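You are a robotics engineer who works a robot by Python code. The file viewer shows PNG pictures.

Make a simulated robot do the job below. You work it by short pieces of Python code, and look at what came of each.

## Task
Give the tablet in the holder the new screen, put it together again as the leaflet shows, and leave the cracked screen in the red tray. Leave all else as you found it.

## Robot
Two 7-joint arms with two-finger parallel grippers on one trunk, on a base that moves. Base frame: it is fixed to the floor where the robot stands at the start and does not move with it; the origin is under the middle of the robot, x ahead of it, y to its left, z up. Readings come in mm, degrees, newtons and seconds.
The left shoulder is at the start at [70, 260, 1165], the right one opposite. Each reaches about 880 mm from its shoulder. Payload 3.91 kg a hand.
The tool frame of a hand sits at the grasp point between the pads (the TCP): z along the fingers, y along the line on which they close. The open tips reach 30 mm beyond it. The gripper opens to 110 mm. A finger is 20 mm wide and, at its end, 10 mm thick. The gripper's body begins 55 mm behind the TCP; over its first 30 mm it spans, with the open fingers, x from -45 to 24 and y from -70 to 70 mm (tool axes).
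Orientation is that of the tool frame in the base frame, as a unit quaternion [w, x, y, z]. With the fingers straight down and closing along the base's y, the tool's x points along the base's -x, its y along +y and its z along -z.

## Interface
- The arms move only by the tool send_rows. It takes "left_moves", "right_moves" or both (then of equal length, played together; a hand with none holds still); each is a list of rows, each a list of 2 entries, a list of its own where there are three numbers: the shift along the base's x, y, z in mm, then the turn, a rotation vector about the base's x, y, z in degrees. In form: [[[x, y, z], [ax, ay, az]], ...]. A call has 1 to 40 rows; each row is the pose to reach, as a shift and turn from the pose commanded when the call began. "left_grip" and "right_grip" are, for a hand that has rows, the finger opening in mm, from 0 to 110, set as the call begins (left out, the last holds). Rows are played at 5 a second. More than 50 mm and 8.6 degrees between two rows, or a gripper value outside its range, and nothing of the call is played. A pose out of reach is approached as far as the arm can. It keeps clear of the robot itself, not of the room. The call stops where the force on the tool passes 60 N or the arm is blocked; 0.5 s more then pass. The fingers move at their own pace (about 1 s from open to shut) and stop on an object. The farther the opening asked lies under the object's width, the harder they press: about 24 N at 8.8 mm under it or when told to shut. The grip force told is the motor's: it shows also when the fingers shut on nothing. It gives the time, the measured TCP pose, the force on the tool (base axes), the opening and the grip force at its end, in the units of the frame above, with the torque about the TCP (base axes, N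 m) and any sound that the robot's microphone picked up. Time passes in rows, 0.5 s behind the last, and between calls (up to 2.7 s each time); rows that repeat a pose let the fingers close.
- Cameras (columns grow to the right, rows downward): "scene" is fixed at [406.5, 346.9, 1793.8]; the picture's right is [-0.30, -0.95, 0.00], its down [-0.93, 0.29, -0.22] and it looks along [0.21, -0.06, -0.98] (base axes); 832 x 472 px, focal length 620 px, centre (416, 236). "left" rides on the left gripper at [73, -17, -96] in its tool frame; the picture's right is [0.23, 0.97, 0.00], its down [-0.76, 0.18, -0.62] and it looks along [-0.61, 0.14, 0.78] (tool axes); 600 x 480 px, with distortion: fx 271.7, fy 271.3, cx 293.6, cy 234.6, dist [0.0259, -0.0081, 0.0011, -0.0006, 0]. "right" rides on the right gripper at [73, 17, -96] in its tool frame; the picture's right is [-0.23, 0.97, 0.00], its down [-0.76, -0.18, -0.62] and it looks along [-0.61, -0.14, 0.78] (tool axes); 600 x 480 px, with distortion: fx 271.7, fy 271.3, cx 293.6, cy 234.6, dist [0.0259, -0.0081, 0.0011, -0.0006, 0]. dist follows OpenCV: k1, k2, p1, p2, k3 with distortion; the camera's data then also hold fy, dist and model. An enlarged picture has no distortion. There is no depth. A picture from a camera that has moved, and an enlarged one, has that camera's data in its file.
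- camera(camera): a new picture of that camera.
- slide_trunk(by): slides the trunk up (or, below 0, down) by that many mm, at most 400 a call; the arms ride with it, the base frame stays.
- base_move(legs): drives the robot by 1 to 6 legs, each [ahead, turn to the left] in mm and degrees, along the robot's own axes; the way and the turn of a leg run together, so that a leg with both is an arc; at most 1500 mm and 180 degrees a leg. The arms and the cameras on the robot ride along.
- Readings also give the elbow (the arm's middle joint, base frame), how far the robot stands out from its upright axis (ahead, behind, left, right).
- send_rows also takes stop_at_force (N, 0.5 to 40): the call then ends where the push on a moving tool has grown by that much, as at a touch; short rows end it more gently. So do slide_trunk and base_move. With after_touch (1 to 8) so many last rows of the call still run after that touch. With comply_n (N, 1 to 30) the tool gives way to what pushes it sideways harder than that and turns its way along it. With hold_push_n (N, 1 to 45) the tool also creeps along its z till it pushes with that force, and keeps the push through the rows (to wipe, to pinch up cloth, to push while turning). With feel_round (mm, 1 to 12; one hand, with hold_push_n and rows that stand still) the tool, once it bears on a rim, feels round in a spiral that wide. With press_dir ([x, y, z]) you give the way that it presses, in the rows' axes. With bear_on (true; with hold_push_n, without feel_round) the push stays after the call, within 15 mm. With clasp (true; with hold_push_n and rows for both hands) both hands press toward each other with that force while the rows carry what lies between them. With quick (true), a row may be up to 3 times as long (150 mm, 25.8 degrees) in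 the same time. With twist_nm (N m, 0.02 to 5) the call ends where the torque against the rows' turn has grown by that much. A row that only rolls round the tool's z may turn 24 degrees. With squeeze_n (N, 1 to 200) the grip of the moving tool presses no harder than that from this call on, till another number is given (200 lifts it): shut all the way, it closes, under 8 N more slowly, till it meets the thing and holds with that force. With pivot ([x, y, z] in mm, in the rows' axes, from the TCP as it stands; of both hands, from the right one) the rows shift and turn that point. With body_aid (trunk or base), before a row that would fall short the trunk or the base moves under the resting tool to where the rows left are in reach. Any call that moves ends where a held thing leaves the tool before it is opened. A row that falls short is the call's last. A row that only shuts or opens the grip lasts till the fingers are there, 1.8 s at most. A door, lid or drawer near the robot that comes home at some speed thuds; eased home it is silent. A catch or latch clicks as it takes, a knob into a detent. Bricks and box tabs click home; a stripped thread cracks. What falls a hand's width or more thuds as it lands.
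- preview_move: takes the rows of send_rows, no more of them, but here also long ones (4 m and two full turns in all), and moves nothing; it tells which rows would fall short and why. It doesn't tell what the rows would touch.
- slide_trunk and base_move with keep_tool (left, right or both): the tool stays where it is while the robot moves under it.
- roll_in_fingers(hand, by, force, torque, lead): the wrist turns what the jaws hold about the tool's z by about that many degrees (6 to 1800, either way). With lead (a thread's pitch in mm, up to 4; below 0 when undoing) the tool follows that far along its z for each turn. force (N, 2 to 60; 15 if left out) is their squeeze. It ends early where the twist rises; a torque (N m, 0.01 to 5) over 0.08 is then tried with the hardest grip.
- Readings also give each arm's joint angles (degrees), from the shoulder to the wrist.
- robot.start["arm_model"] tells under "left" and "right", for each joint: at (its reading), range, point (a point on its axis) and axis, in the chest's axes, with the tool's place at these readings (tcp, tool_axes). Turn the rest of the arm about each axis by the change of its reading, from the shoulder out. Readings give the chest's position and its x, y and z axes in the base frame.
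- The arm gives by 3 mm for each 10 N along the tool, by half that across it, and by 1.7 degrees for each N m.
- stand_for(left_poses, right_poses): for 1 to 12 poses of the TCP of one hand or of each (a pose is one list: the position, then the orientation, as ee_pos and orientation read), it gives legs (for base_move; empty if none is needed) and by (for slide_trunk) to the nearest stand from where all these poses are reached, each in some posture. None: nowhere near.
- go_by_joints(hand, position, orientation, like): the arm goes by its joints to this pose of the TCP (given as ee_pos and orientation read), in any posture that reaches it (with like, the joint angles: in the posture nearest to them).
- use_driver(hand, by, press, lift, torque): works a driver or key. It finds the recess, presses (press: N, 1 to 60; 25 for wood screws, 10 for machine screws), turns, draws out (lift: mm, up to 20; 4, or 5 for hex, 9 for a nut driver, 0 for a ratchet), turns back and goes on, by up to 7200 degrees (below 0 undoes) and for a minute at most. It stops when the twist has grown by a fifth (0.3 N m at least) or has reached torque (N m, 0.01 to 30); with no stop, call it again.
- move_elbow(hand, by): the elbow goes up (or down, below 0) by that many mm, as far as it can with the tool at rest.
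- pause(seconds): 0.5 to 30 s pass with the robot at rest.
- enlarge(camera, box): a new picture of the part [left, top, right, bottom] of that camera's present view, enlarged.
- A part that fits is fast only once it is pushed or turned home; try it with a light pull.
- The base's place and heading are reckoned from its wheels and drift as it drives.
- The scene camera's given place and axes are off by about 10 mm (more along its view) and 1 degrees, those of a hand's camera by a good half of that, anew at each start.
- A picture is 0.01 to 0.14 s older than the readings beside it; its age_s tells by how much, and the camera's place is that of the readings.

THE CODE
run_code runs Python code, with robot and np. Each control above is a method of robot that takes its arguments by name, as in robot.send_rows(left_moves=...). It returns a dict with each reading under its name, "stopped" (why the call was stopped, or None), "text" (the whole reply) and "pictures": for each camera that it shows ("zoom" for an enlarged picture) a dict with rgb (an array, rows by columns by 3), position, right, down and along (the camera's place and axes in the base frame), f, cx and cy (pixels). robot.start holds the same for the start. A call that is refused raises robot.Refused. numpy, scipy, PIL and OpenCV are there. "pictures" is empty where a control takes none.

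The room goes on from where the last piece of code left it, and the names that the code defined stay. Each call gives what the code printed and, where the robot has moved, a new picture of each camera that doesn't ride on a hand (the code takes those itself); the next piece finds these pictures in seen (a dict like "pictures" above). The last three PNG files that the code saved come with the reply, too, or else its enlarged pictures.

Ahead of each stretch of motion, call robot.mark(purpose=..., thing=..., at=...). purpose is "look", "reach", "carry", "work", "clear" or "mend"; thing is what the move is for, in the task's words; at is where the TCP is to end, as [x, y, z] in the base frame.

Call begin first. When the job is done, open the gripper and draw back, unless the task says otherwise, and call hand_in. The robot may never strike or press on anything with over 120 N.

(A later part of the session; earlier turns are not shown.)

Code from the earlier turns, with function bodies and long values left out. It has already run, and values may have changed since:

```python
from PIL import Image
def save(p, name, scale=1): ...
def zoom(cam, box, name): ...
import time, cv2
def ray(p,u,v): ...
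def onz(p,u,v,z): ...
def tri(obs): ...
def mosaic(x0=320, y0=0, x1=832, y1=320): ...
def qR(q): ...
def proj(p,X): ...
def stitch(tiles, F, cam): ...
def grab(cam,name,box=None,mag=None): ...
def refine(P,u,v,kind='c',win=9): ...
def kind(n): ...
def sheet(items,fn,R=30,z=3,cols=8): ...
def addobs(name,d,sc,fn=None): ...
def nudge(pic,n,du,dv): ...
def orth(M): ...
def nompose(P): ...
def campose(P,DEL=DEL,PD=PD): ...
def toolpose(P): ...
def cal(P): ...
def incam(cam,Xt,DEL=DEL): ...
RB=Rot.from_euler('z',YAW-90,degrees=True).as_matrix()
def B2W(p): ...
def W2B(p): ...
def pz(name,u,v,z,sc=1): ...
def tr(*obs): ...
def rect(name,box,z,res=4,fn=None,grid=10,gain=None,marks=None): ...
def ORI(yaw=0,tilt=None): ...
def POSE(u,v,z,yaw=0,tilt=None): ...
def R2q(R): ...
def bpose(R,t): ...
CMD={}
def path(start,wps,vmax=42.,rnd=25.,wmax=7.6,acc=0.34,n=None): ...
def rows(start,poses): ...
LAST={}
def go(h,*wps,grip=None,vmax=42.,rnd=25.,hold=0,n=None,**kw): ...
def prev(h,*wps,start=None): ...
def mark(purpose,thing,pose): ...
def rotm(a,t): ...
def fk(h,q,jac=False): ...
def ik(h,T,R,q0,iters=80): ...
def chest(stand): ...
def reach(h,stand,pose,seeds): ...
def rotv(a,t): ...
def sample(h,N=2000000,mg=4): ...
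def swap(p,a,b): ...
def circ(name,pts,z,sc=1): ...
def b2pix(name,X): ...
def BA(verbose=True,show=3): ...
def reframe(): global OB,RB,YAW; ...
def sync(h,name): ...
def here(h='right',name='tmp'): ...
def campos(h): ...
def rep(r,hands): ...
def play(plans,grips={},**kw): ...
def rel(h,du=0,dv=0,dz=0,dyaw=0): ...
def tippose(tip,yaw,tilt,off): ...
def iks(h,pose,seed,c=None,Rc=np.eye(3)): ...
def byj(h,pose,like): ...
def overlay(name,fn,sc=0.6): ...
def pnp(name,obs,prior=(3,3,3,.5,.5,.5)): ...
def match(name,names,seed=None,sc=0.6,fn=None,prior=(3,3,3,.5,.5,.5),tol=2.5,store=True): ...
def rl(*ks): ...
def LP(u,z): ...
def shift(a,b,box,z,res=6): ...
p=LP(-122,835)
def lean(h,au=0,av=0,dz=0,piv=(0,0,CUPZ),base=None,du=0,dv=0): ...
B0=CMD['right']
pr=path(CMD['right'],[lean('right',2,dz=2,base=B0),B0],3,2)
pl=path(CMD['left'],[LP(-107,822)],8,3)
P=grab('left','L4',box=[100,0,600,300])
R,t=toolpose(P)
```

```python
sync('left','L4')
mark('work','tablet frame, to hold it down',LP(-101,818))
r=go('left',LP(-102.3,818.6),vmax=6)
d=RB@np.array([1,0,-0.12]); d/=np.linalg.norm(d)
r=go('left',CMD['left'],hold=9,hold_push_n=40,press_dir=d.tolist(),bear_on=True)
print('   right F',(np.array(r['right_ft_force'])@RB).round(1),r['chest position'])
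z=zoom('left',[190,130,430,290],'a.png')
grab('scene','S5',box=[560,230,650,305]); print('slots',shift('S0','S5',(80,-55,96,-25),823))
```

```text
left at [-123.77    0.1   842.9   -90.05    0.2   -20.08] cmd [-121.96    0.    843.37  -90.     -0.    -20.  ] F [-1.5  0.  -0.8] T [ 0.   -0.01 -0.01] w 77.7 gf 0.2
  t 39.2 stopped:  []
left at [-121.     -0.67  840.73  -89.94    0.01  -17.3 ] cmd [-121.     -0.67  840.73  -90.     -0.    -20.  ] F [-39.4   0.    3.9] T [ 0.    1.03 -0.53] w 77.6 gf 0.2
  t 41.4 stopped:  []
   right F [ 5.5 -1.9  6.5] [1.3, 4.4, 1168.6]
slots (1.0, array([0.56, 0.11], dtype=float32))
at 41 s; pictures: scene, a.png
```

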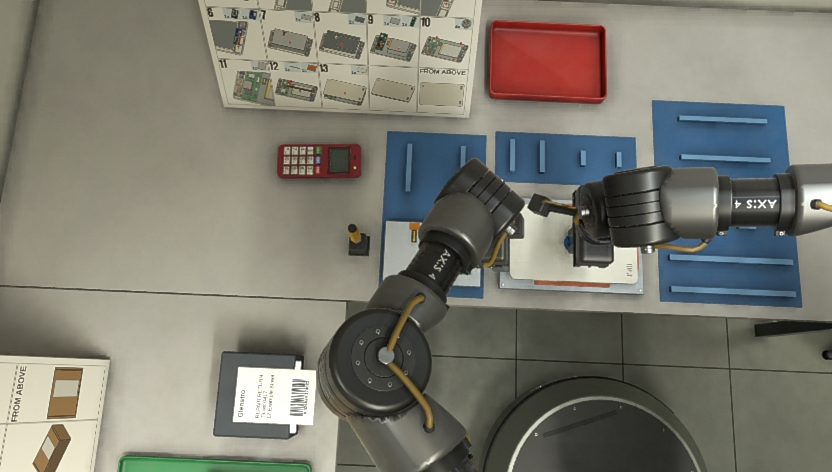

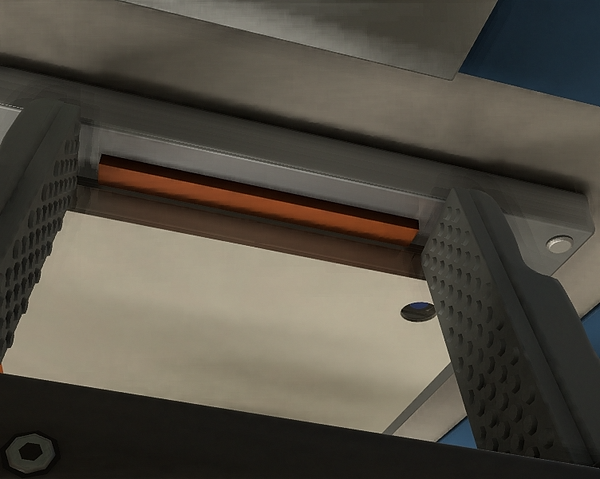

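```python
def leftedge():
    p=robot.enlarge(camera='left',box=[190,130,430,290])['pictures']['zoom']; g=p['rgb'][:,200:260].astype(float)
    col=g.mean(1); b=col.mean(1); 
    o=col[:,0]-col[:,2]*2
    e=np.argmax(np.diff(cv2.GaussianBlur(b[205:300,None],(1,5),0)[:,0]))+205
    oo=np.clip(o[140:230],0,None); c=(oo*np.arange(140,230)).sum()/oo.sum()
    return p,e,round(c,1)
_,e0,c0=leftedge(); print(e0,c0)
mark('work','back cover',rel('right',dz=20))
for k,(du,dz) in enumerate([(2.0,7),(0,2.5),(0,2.5),(0,2.5)]):
    r=go('right',rel('right',du=du,dz=dz),vmax=4 if k==0 else 2.5)
    p,e,c=leftedge(); grab('scene','S5',box=[560,230,650,305]); s=shift('S0','S5',(80,-55,96,-25),823)[1]
    print('   left F',(np.array(r['left_ft_force'])@RB).round(1),'left end rise',round(((e-c)-(e0-c0))/3.8,1),'slots',s)
    if ((e-c)-(e0-c0))/3.8>1.5 or s[0]>1.15: break
save(p,'a.png')
```

```text
239 197.5
right at [ -0.83   0.56 867.36 -90.18   0.21  -0.72] cmd [  1.86   0.47 867.96 -90.01   0.     0.  ] F [ 0.9  1.4 -0.9] T [ 0.03 -0.04 -0.04] w 16.4 gf 24.1
  t 42.4 stopped:  ['heard: pop']
Traceback (most recent call last):
  File "code51", line 13, in <module>
    p,e,c=leftedge(); grab('scene','S5',box=[560,230,650,305]); s=shift('S0','S5',(80,-55,96,-25),823)[1]
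                                                                  ~~~~~^^^^^^^^^^^^^^^^^^^^^^^^^^^^^^^
  File "code44", line 6, in shift
    cc,M=cv2.findTransformECC(cv2.GaussianBlur(hp(A),(0,0),1.5),cv2.GaussianBlur(hp(B),(0,0),1.5),M,cv2.MOTION_TRANSLATION)
         ~~~~~~~~~~~~~~~~~~~~^^^^^^^^^^^^^^^^^^^^^^^^^^^^^^^^^^^^^^^^^^^^^^^^^^^^^^^^^^^^^^^^^^^^^^^^^^^^^^^^^^^^^^^^^^^^^^
cv2.error: OpenCV(4.12.0) /io/opencv/modules/video/src/ecc.cpp:589: error: (-7:Iterations do not converge) The algorithm stopped before its convergence. The correlation is going to be minimized. Images may be uncorrelated or non-overlapped in function 'findTransformECC'
at 42 s; pictures: scene, 293_zoom.png, 296_zoom.png, 297_zoom.png
```

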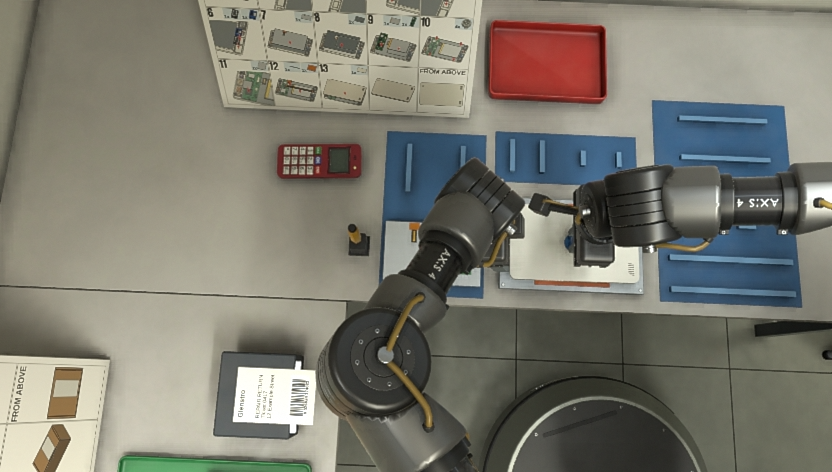

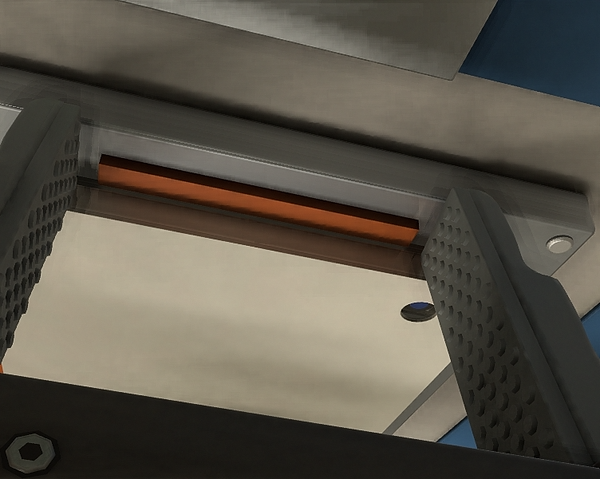

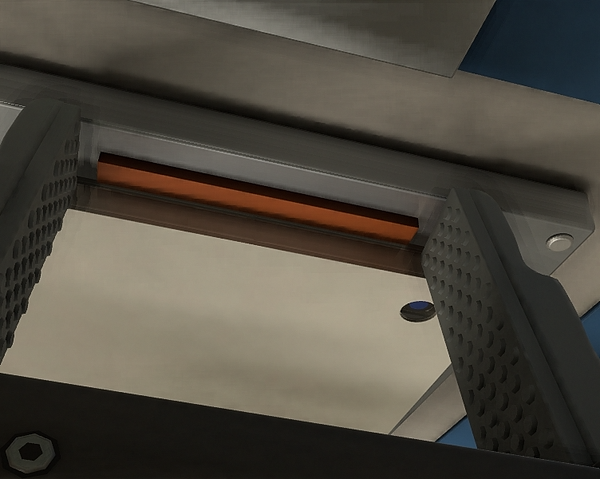

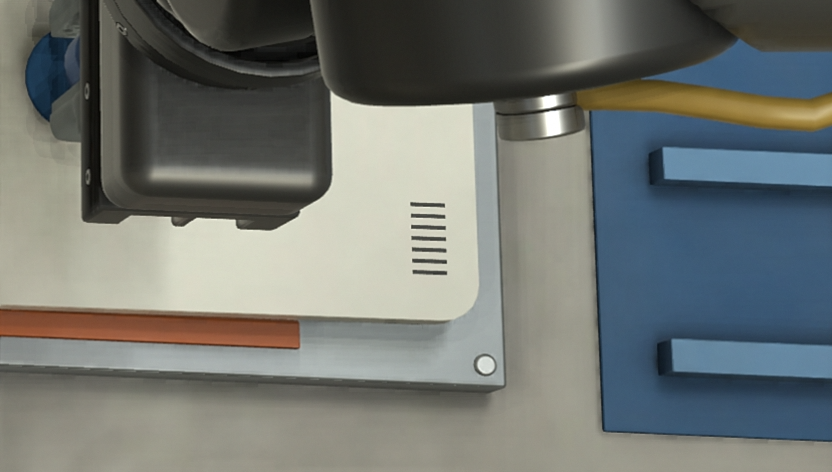

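```python
print(np.array(LAST['left_ft_force'])@RB)
z=zoom('scene',[510,230,650,309],'a.png')
z=zoom('left',[300,170,400,250],'b.png')
z=zoom('right',[340,160,480,300],'c.png')
```

```text
[-37.34  -1.05   4.5 ]
at 42 s; pictures: a.png, b.png, c.png
```

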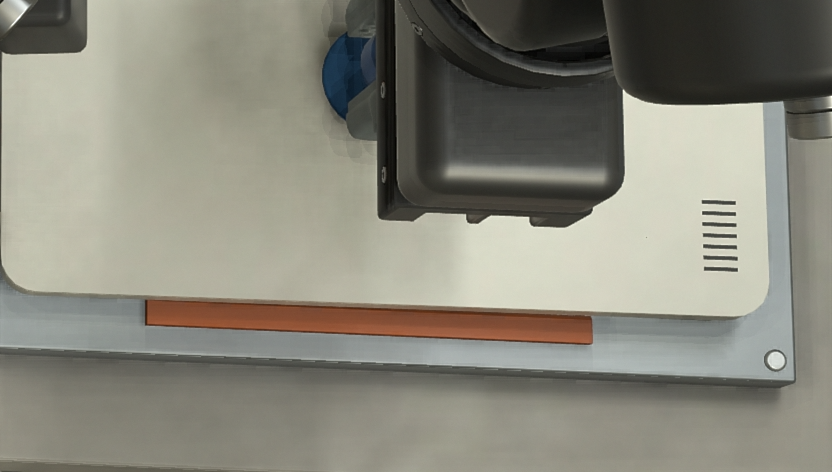

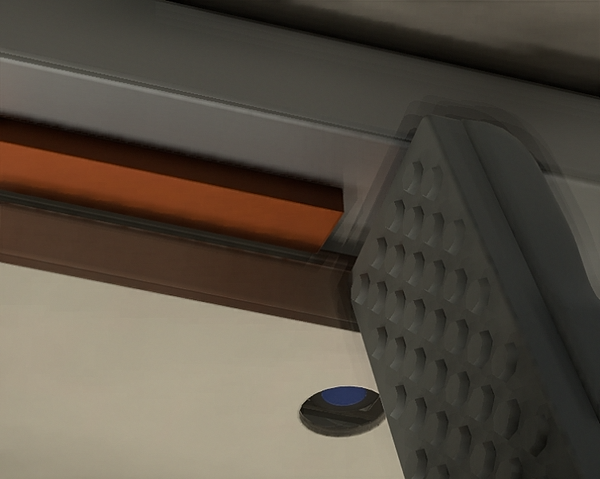

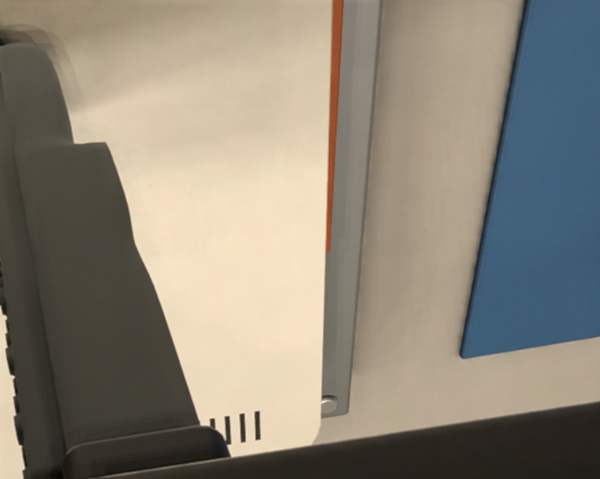

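```python
r=go('right',rel('right',dz=18),vmax=6,stop_at_force=10)
print('   left F',(np.array(r['left_ft_force'])@RB).round(1))
z=zoom('left',[170,120,450,320],'a.png')
```

```text
right at [ -3.82   0.12 885.13 -90.16   0.31  -0.57] cmd [  1.86   0.47 885.96 -90.01   0.     0.  ] F [-4.5  1.1 -3. ] T [ 0.04  0.01 -0.02] w 16.4 gf 24.0
  t 43.8 stopped:  []
   left F [-38.5  -1.4   7.6]
at 44 s; pictures: scene, a.png
```

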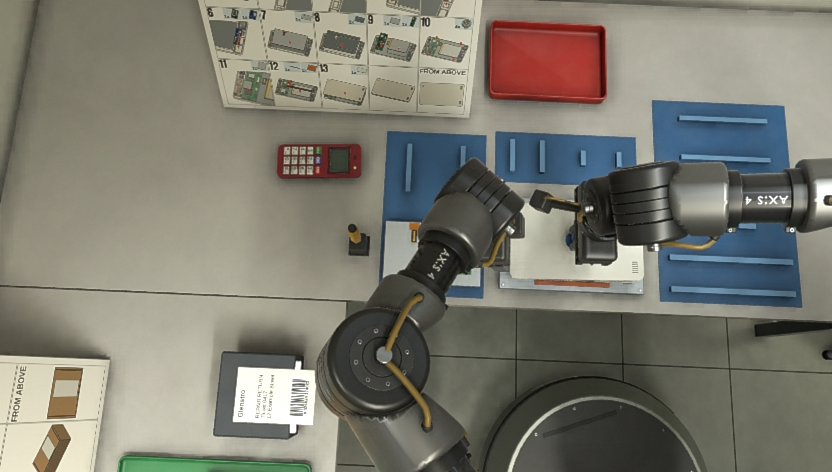

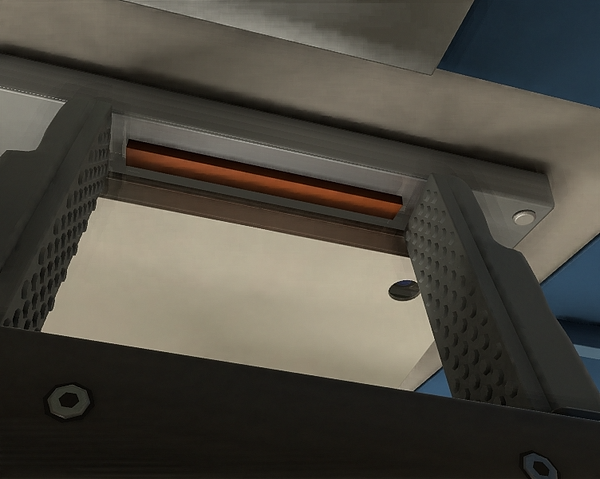

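```python
z=zoom('scene',[490,230,630,309],'a.png')
z=zoom('left',[300,170,400,250],'b.png'); Image.fromarray(np.clip(z['rgb']*2.2,0,255).astype(np.uint8)).resize((1200,960),Image.LANCZOS).save('b.png')
z=zoom('left',[190,150,290,230],'c.png'); Image.fromarray(np.clip(z['rgb']*2.2,0,255).astype(np.uint8)).resize((1200,960),Image.LANCZOS).save('c.png')
```

```text
at 44 s; pictures: a.png, b.png, c.png
```

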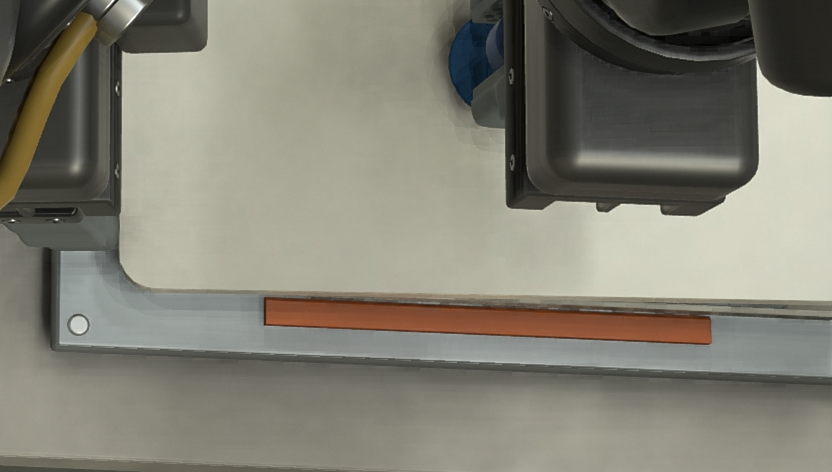

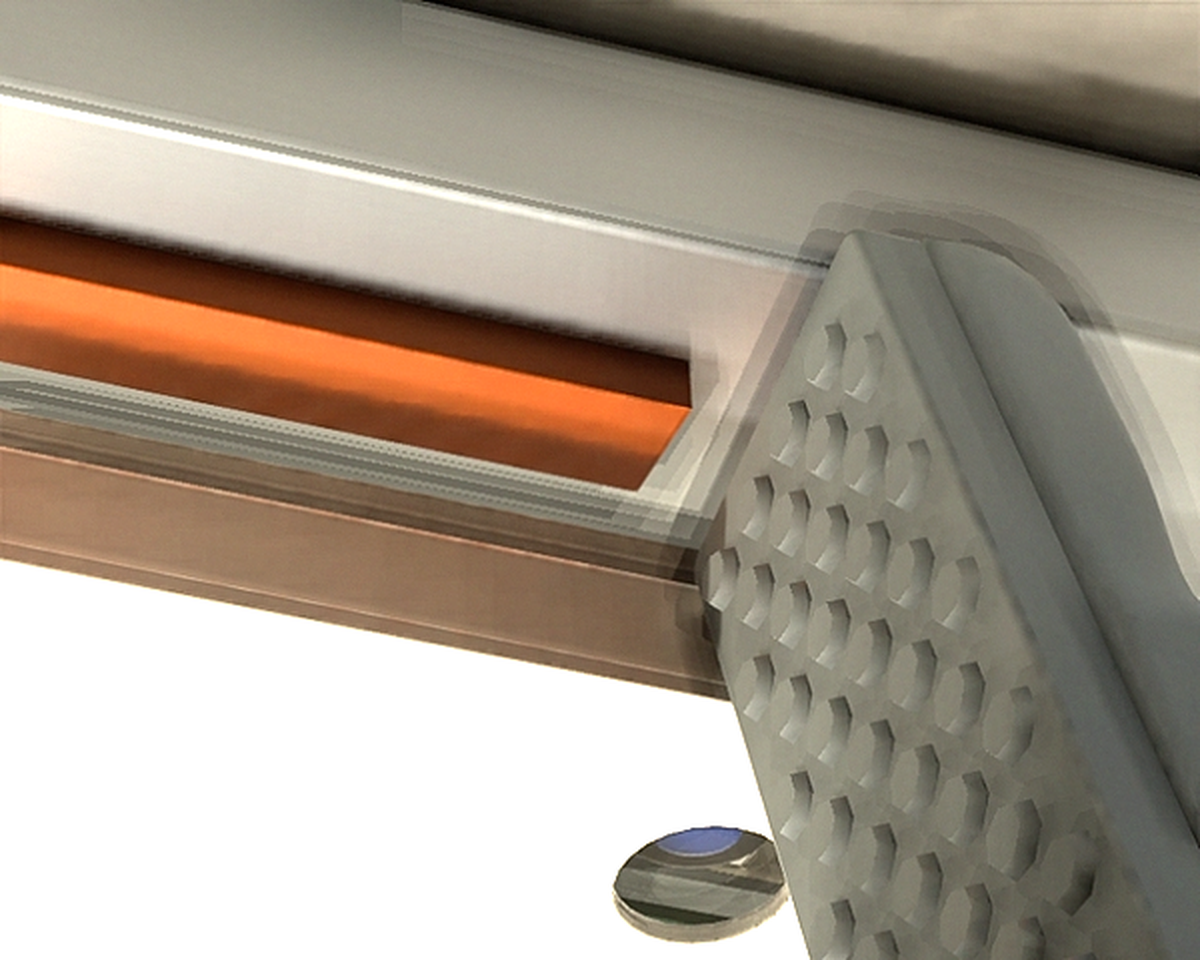

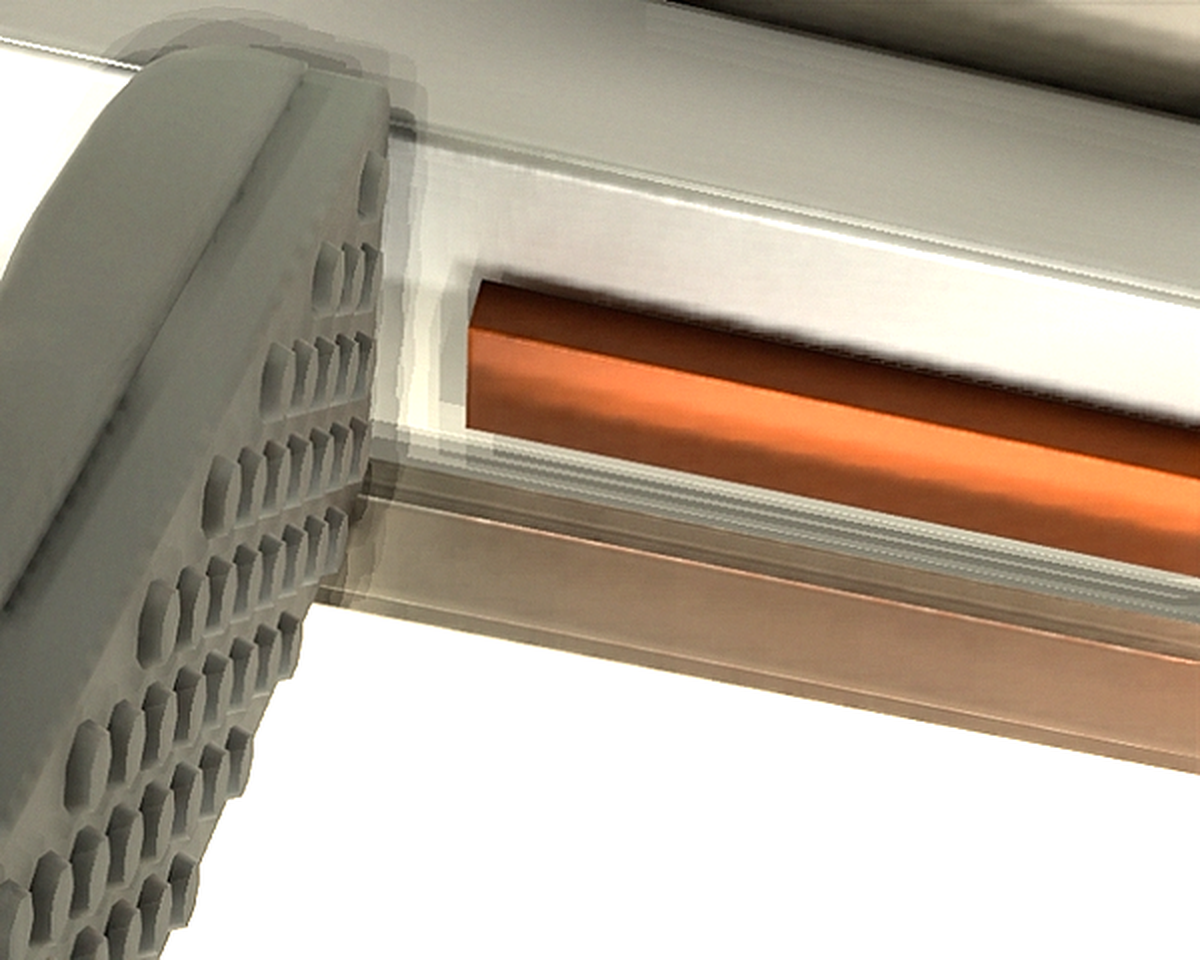

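```python
mark('clear','tablet frame',rel('left',du=-12,dz=4))
pl=path(CMD['left'],[rel('left',du=-22,dz=2.3),rel('left',du=-31,dz=6)],6,3); pr=path(CMD['right'],[rel('right',du=-3)],1,n=len(pl)-2)
r=play({'left':pl,'right':pr})
CMD['left']=(campos('left')[1],CMD['left'][1])
z=zoom('left',[170,120,450,320],'a.png')
z=zoom('scene',[490,190,650,305],'b.png')
```

```text
left at [-129.45   -0.01  845.85  -90.01   -0.04  -19.97] cmd [-152.     -0.67  846.73  -90.     -0.    -20.  ] F [-0.3 -0.5  0.1] T [ 0.01 -0.02 -0.01] w 77.7 gf 0.1
right at [ -0.73   0.69 885.47 -90.16   0.09  -0.07] cmd [ -1.14   0.47 885.96 -90.01   0.     0.  ] F [ 0.1 -1.  -0.2] T [ 0.   -0.01  0.  ] w 16.4 gf 23.9
  t 46.0 stopped:  []
at 46 s; pictures: scene, a.png, b.png
```

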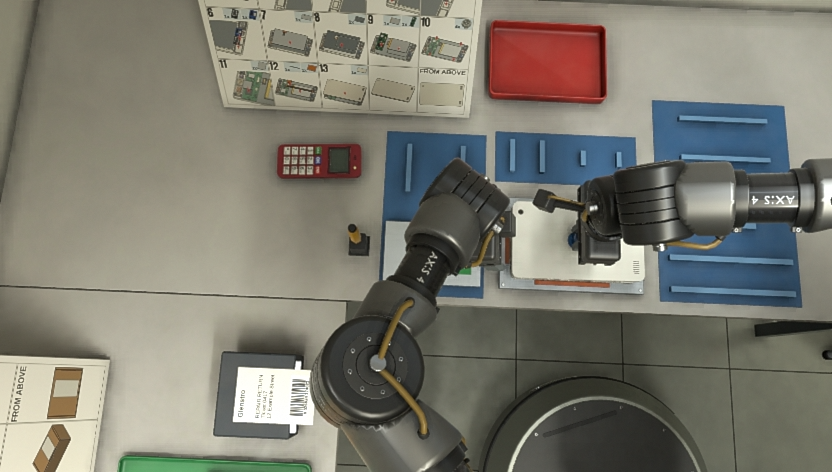

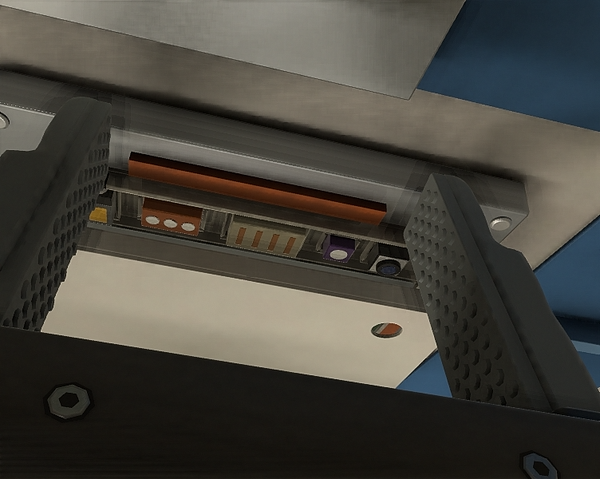

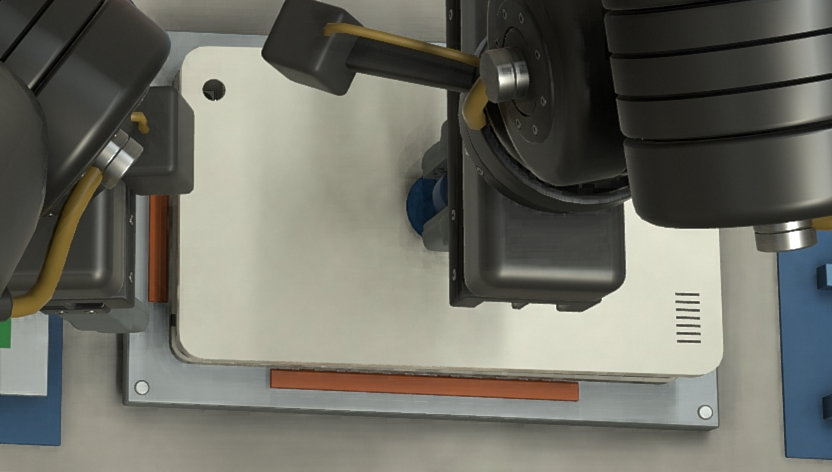

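```python
pR=POSE(262,-39,885,-90); pL=POSE(-175,0,925,-90,(0,-12))
mark('carry','back cover',pR)
pr=path(CMD['right'],[POSE(5,0,900,-90),POSE(240,-36,900,-90),pR],32,20); pl=path(CMD['left'],[rel('left',du=-10,dz=25),pL],20,10)
r=play({'left':pl,'right':pr})
P=grab('scene','S6',box=[490,190,800,310]); save(P,'a.png',0.8)
rect('S6',(-115,-75,115,75),818,6.5,'b.png')
```

```text
left at [-174.36   -0.27  924.53  -89.85    0.04  -11.71] cmd [-175.    0.  925.  -90.   -0.  -12.] F [-0.   0.4  0.7] T [ 0.03 -0.02  0.01] w 77.7 gf 0.1
right at [261.39 -38.19 884.38 -90.18   0.1   -0.09] cmd [262. -39. 885. -90.   0.   0.] F [ 0.5 -0.  -1.2] T [ 0.07 -0.01  0.01] w 16.4 gf 23.9
  t 49.3 stopped:  []
at 49 s; pictures: scene, a.png, b.png
```

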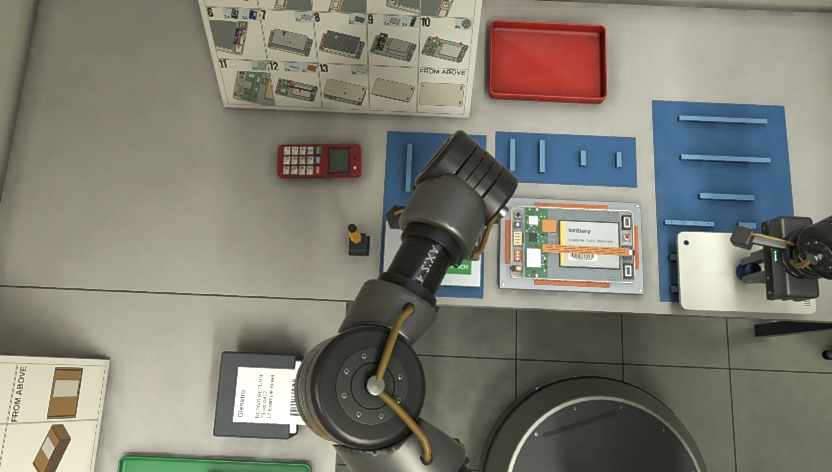

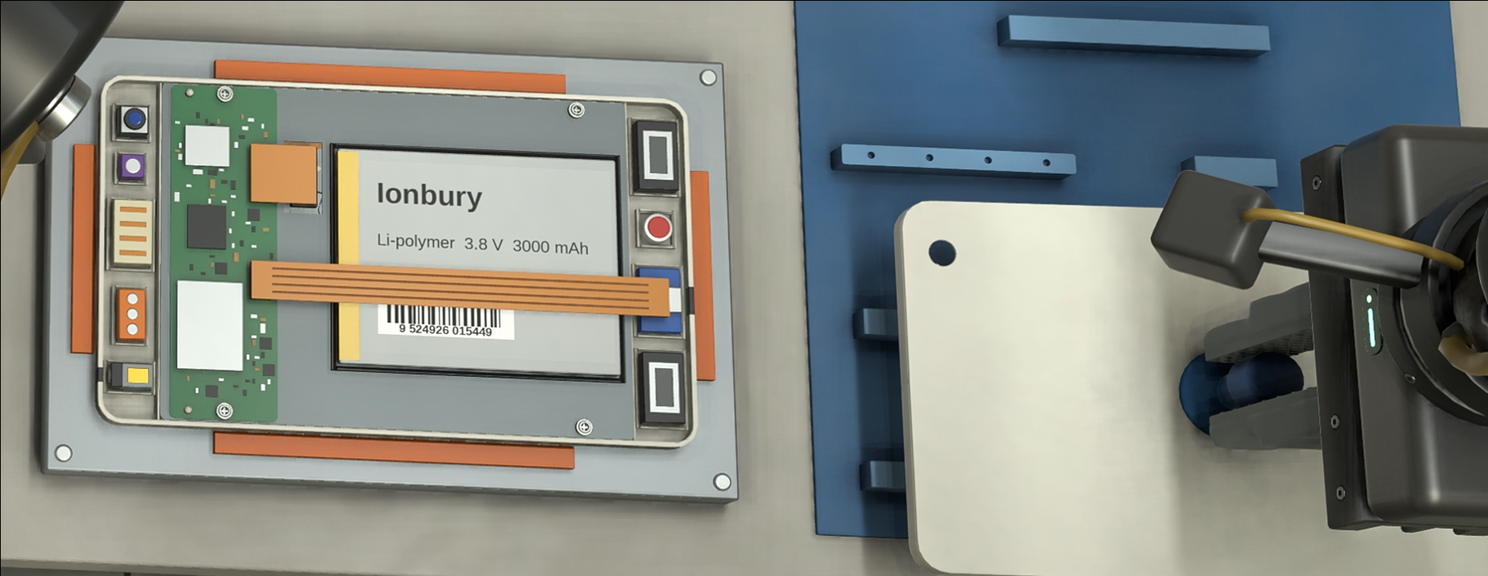

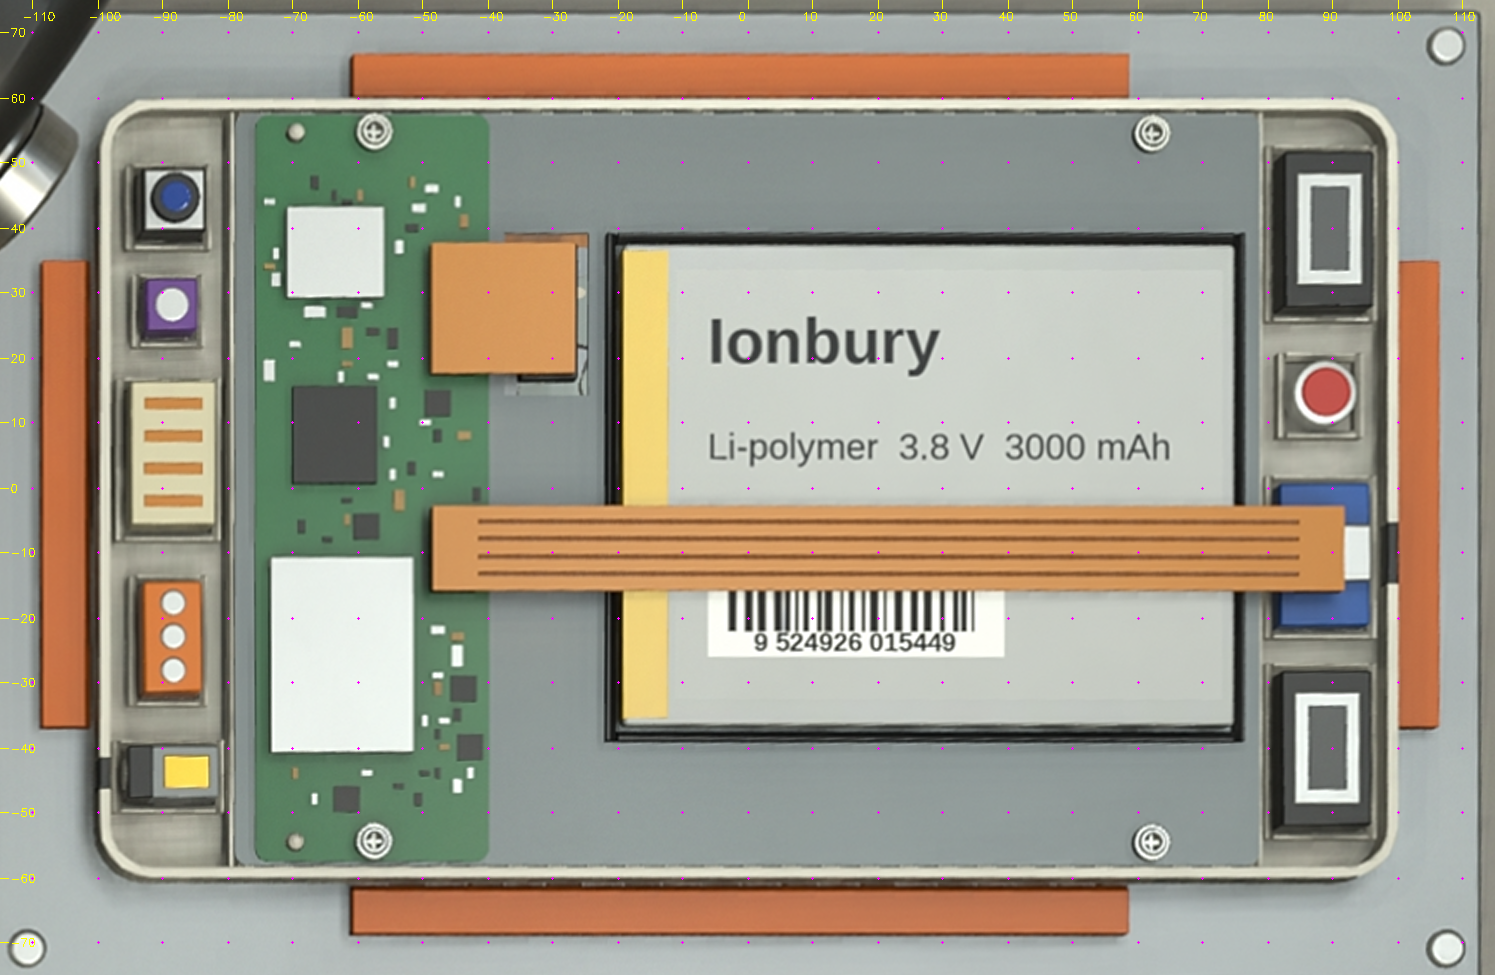

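```python
P=grab('left','L5',box=[100,0,600,300],mag=5); P['w']=77.7
match('L5',['l_NR','l_FR','l_NL','l_FL','A_NR','A_FR','N_FR','N_NR','B_NL','B_FL','hNL','hFL','oLN','oLF','oNL','oNR','oFL','oFR']+rl('B1','B2','A2'))
save(P,'a.png',0.6)
rect('L5',(-115,-75,115,75),818,6.5,'b.png')
```

```text
L5 good 18 of 23 rms 0.67 delta [ 1.01 -0.17  1.14  0.08  0.06  0.01] tool [-173.44   -0.31  925.59  -89.85    0.12  -11.65]
at 49 s; pictures: a.png, b.png
```

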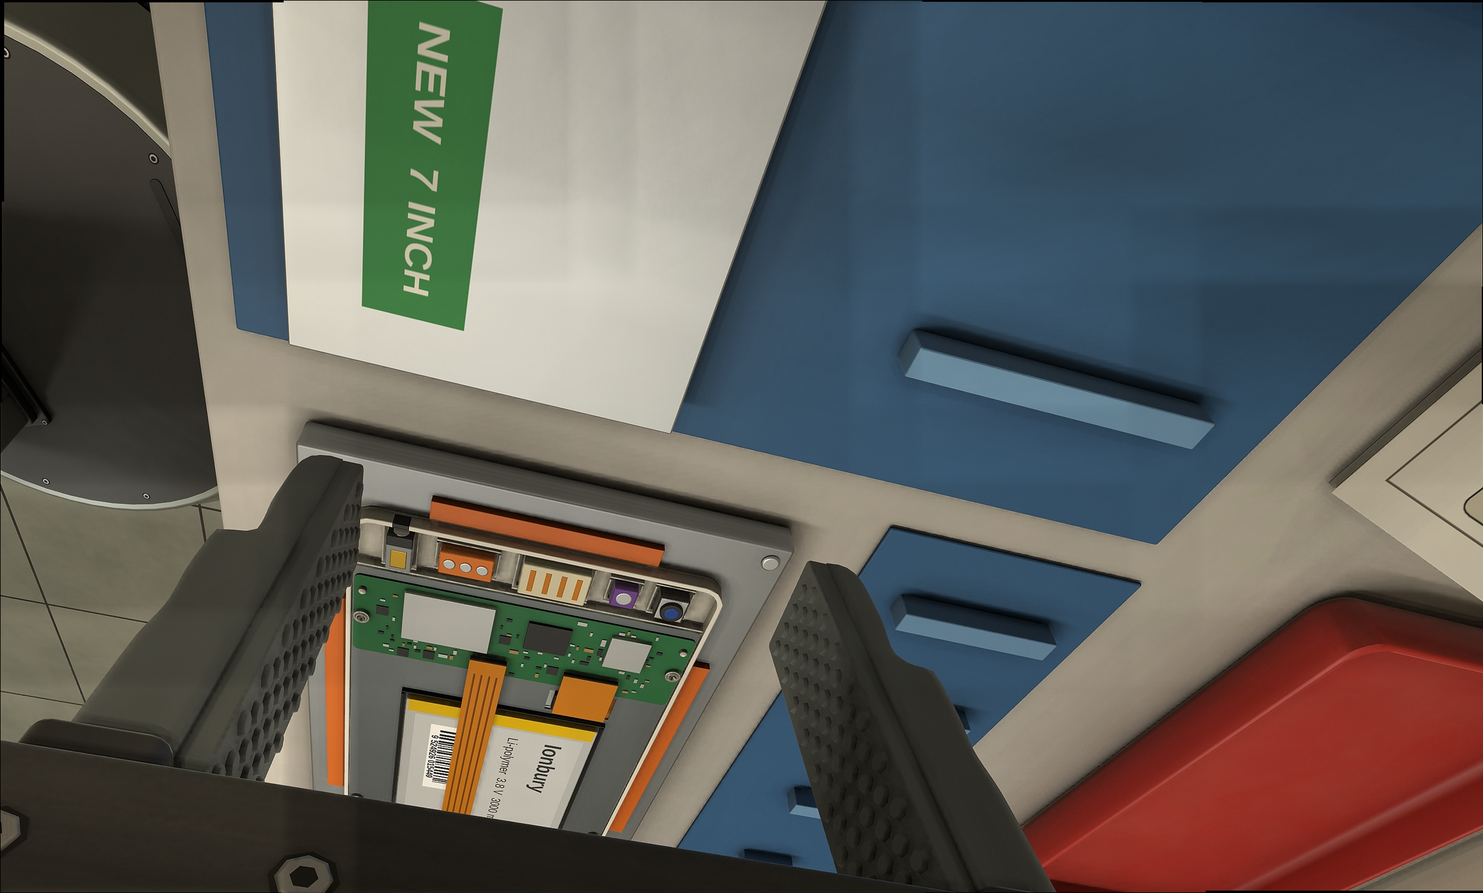

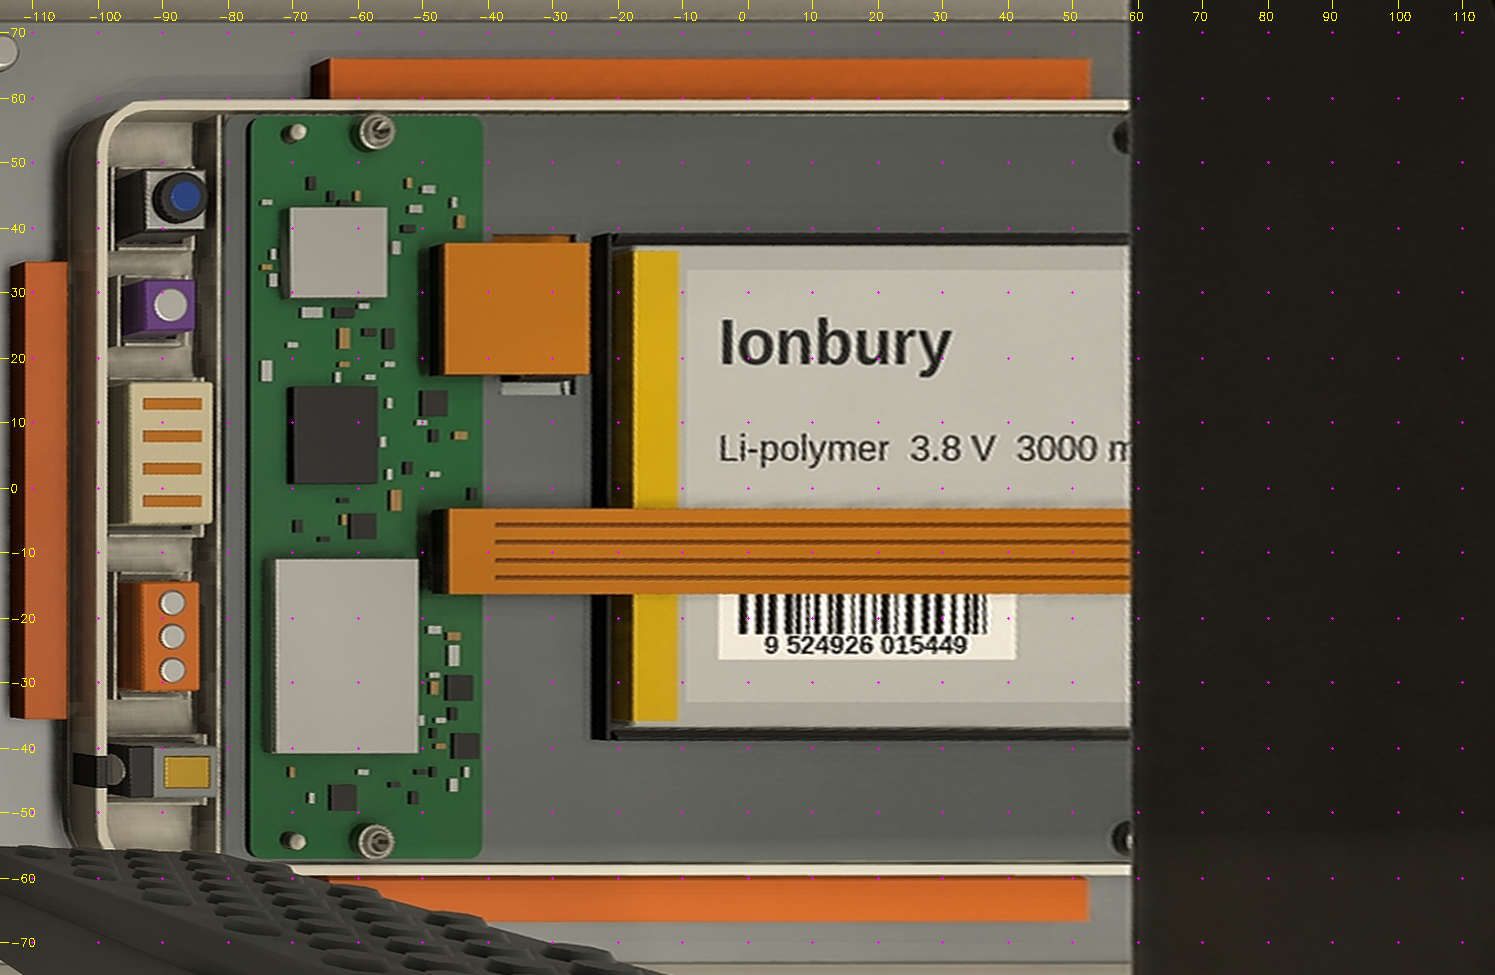

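```python
CUPZ=40.5
p=POSE(265,-44,855,-90); mark('carry','back cover',p)
prev('right',POSE(265,-44,855,-90),lean('right',-25,base=p,piv=(0,15,CUPZ)))
r=go('right',POSE(265,-44,864,-90),vmax=15)
r=go('right',POSE(265,-44,846,-90),vmax=2.5,stop_at_force=6)
P=grab('right','R5',box=[0,0,600,300],mag=3); P['w']=16.4; overlay('R5','a.png',0.8)
```

```text
every row is in reach
right at [264.11 -43.69 862.7  -90.12   0.11  -0.03] cmd [265. -44. 864. -90.   0.   0.] F [0.3 0.4 0.5] T [-0.01 -0.03 -0.02] w 16.4 gf 23.5
  t 50.6 stopped:  []
right at [264.42 -42.52 856.49 -90.13   0.05   0.15] cmd [264.42 -42.52 856.49 -90.     0.     0.  ] F [-0.1 -0.   0.9] T [-0.03  0.09  0.  ] w 16.4 gf 23.8
  t 52.4 stopped: stopped in row 7 (right hand): the force on the tool changed by as much as was asked; the commanded pose now l []
at 52 s; pictures: scene, a.png
```

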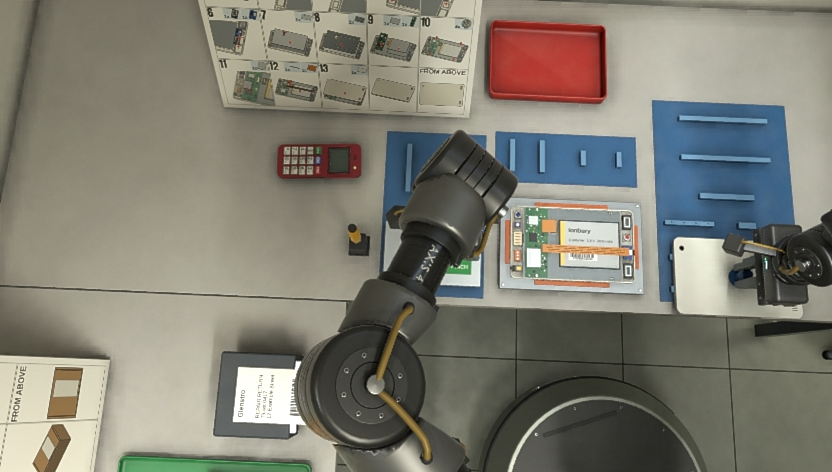

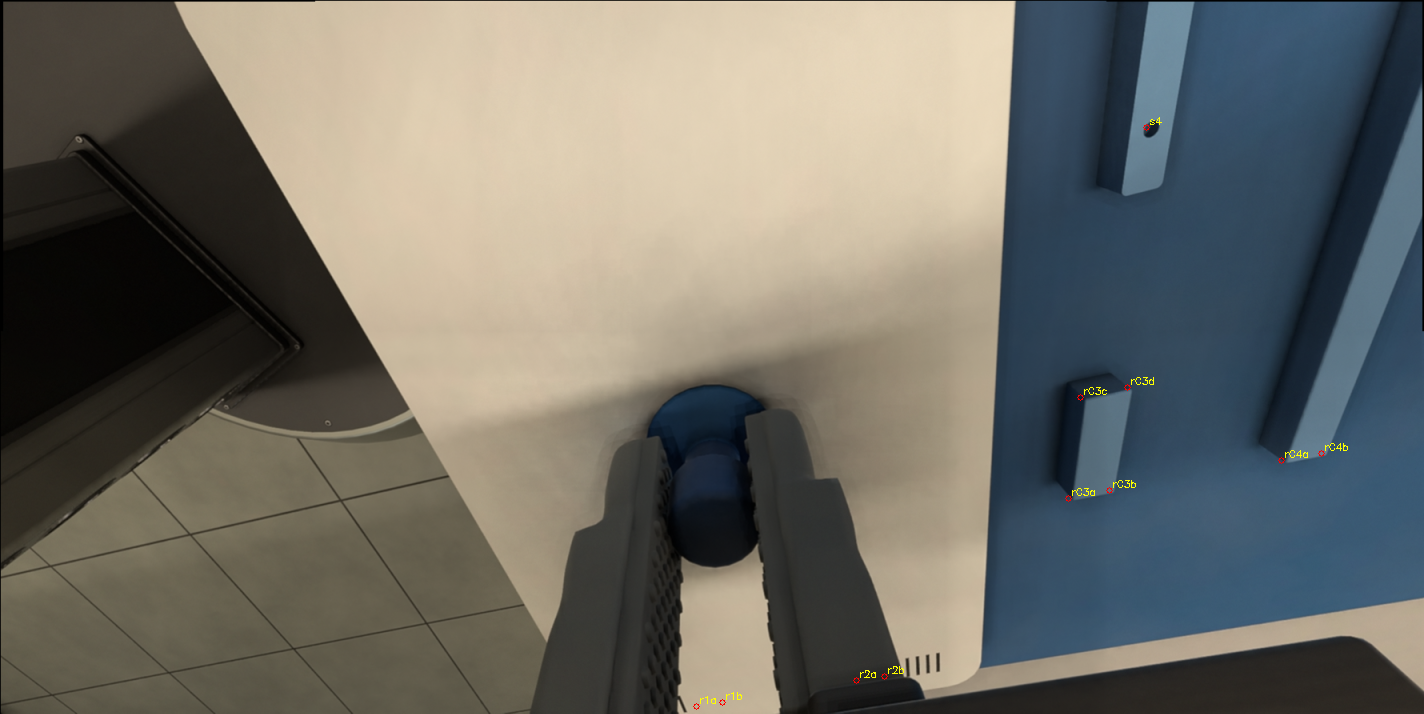

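```python
B0=CMD['right']
def PL(a,dz=-4): return lean('right',-a,dz=dz,base=B0,piv=(0,15,CUPZ))
mark('work','suction cup, peel it off the cover',PL(20))
r=play({'right':[PL(0,-2),PL(2,-4),PL(6),PL(10),PL(14),PL(16)]})
z=zoom('scene',[680,215,832,310],'a.png')
```

```text
right at [263.47 -32.81 857.47 -90.06 -15.93  -0.25] cmd [264.42 -30.78 855.06 -90.   -16.     0.  ] F [ 1.3 -0.5  8.5] T [-0.06 -0.01  0.02] w 16.4 gf 24.2
  t 53.9 stopped:  []
at 54 s; pictures: scene, a.png
```

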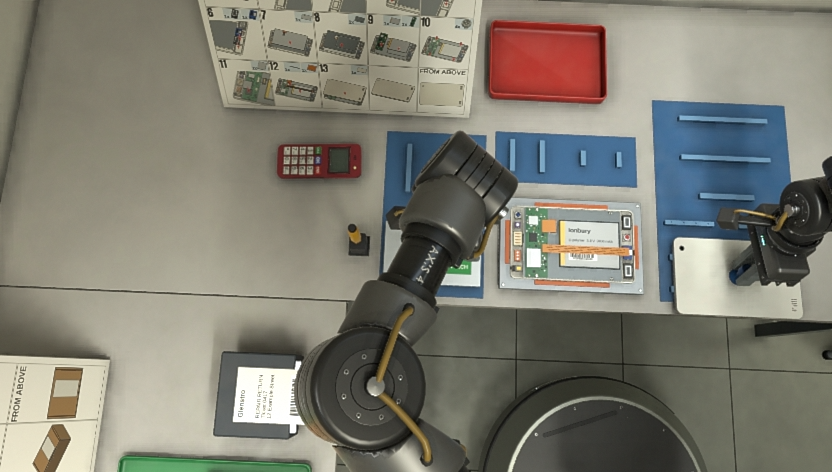

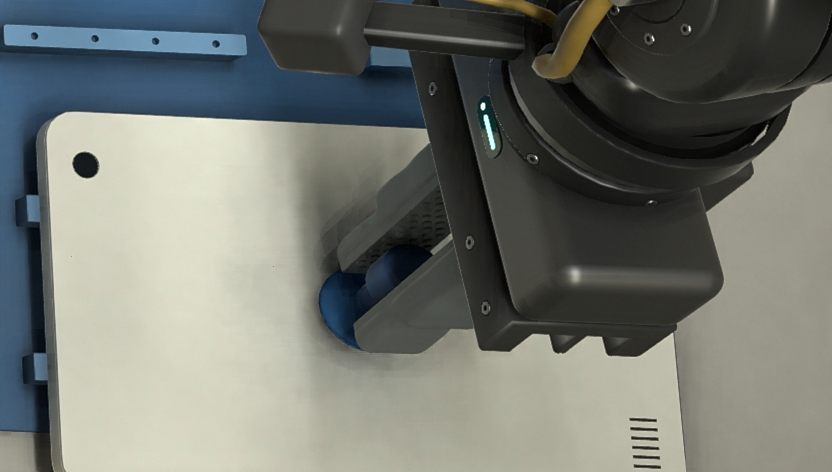

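```python
mark('clear','back cover',PL(16,8))
r=go('right',PL(16,6),vmax=5)
z=zoom('scene',[680,215,832,310],'a.png')
```

```text
right at [263.75 -32.06 864.99 -90.11 -15.85  -0.38] cmd [264.42 -30.78 865.06 -90.   -16.     0.  ] F [-0.2  1.  -0.7] T [0.03 0.   0.  ] w 16.4 gf 24.2
  t 55.1 stopped:  []
at 55 s; pictures: scene, a.png
```

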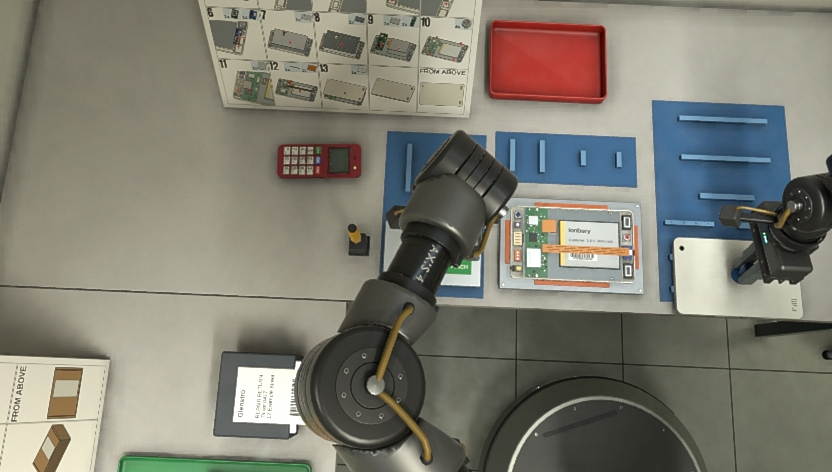

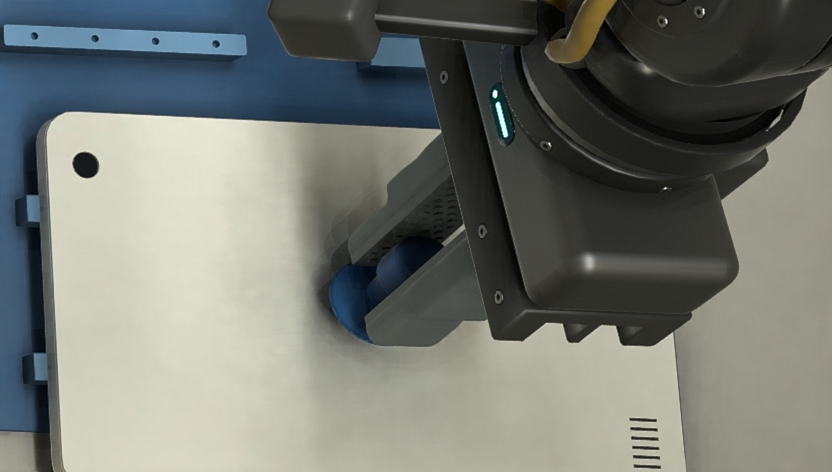

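```python
def edges(name,box,z,res=10):
    g=rect(name,box,z,res).astype(np.float32); g=cv2.GaussianBlur(np.log(g+10),(0,0),1.6)
    return g
def height(a,b,box,zs=np.arange(810,826,0.1)):
    sc=[]
    for z in zs:
        A=edges(a,box,z);B=edges(b,box,z); A=np.diff(A,axis=1).ravel();B=np.diff(B,axis=1).ravel()
        sc.append(A@B/np.linalg.norm(A)/np.linalg.norm(B))
    i=int(np.argmax(sc)); return round(float(zs[i]),1),round(float(sc[i]),2)
for n,b in dict(ribbon=(-45,-14,-37,-5),plugR=(-29,24,-22,34),plugL=(-52,20,-45,30),batt=(-8,18,30,27),yellow=(-15,5,-9,30),shield=(-54,-38,-49.5,-20),shieldL=(-75.5,-38,-71,-15),chipW=(-58,31,-54,35),chipB=(-59,2,-56.5,6),boardR=(-42,43,-38,52),
   pocket=(-24,-35,-20.5,-20),rimL=(-101.5,-30,-97,-10),lens=(-92,42,-84,47),sim=(-94,-4,-83,15),screw=(-61,52,-54,58),pin=(-72,53,-67,57),divider=(-82,22,-78,36),smd=(-47,-34,-40.5,-28),win=(-38.5,14.5,-35,17),bar=(-4,-21,30,-17)).items():
    print(n,height('S6','L5',b))
a=rect('S6',(-85,-25,-10,45),819,13,'a.png',grid=5); b=rect('L5',(-85,-25,-10,45),819,13,'b.png',grid=5,gain=1.5)
```

```text
ribbon (820.7, 0.78)
plugR (820.5, 0.42)
plugL (820.1, 0.59)
batt (819.5, 0.94)
yellow (819.2, 0.89)
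shield (818.8, 0.57)
shieldL (818.9, 0.84)
chipW (818.5, 0.97)
chipB (818.1, 0.96)
boardR (817.0, 0.97)
pocket (814.8, 0.9)
rimL (817.3, 0.61)
lens (821.5, 0.65)
sim (817.8, 0.91)
screw (818.5, 0.54)
pin (818.2, 0.75)
divider (815.5, 0.75)
smd (817.0, 0.52)
win (814.5, 0.78)
bar (819.4, 0.96)
at 55 s; pictures: a.png, b.png
```

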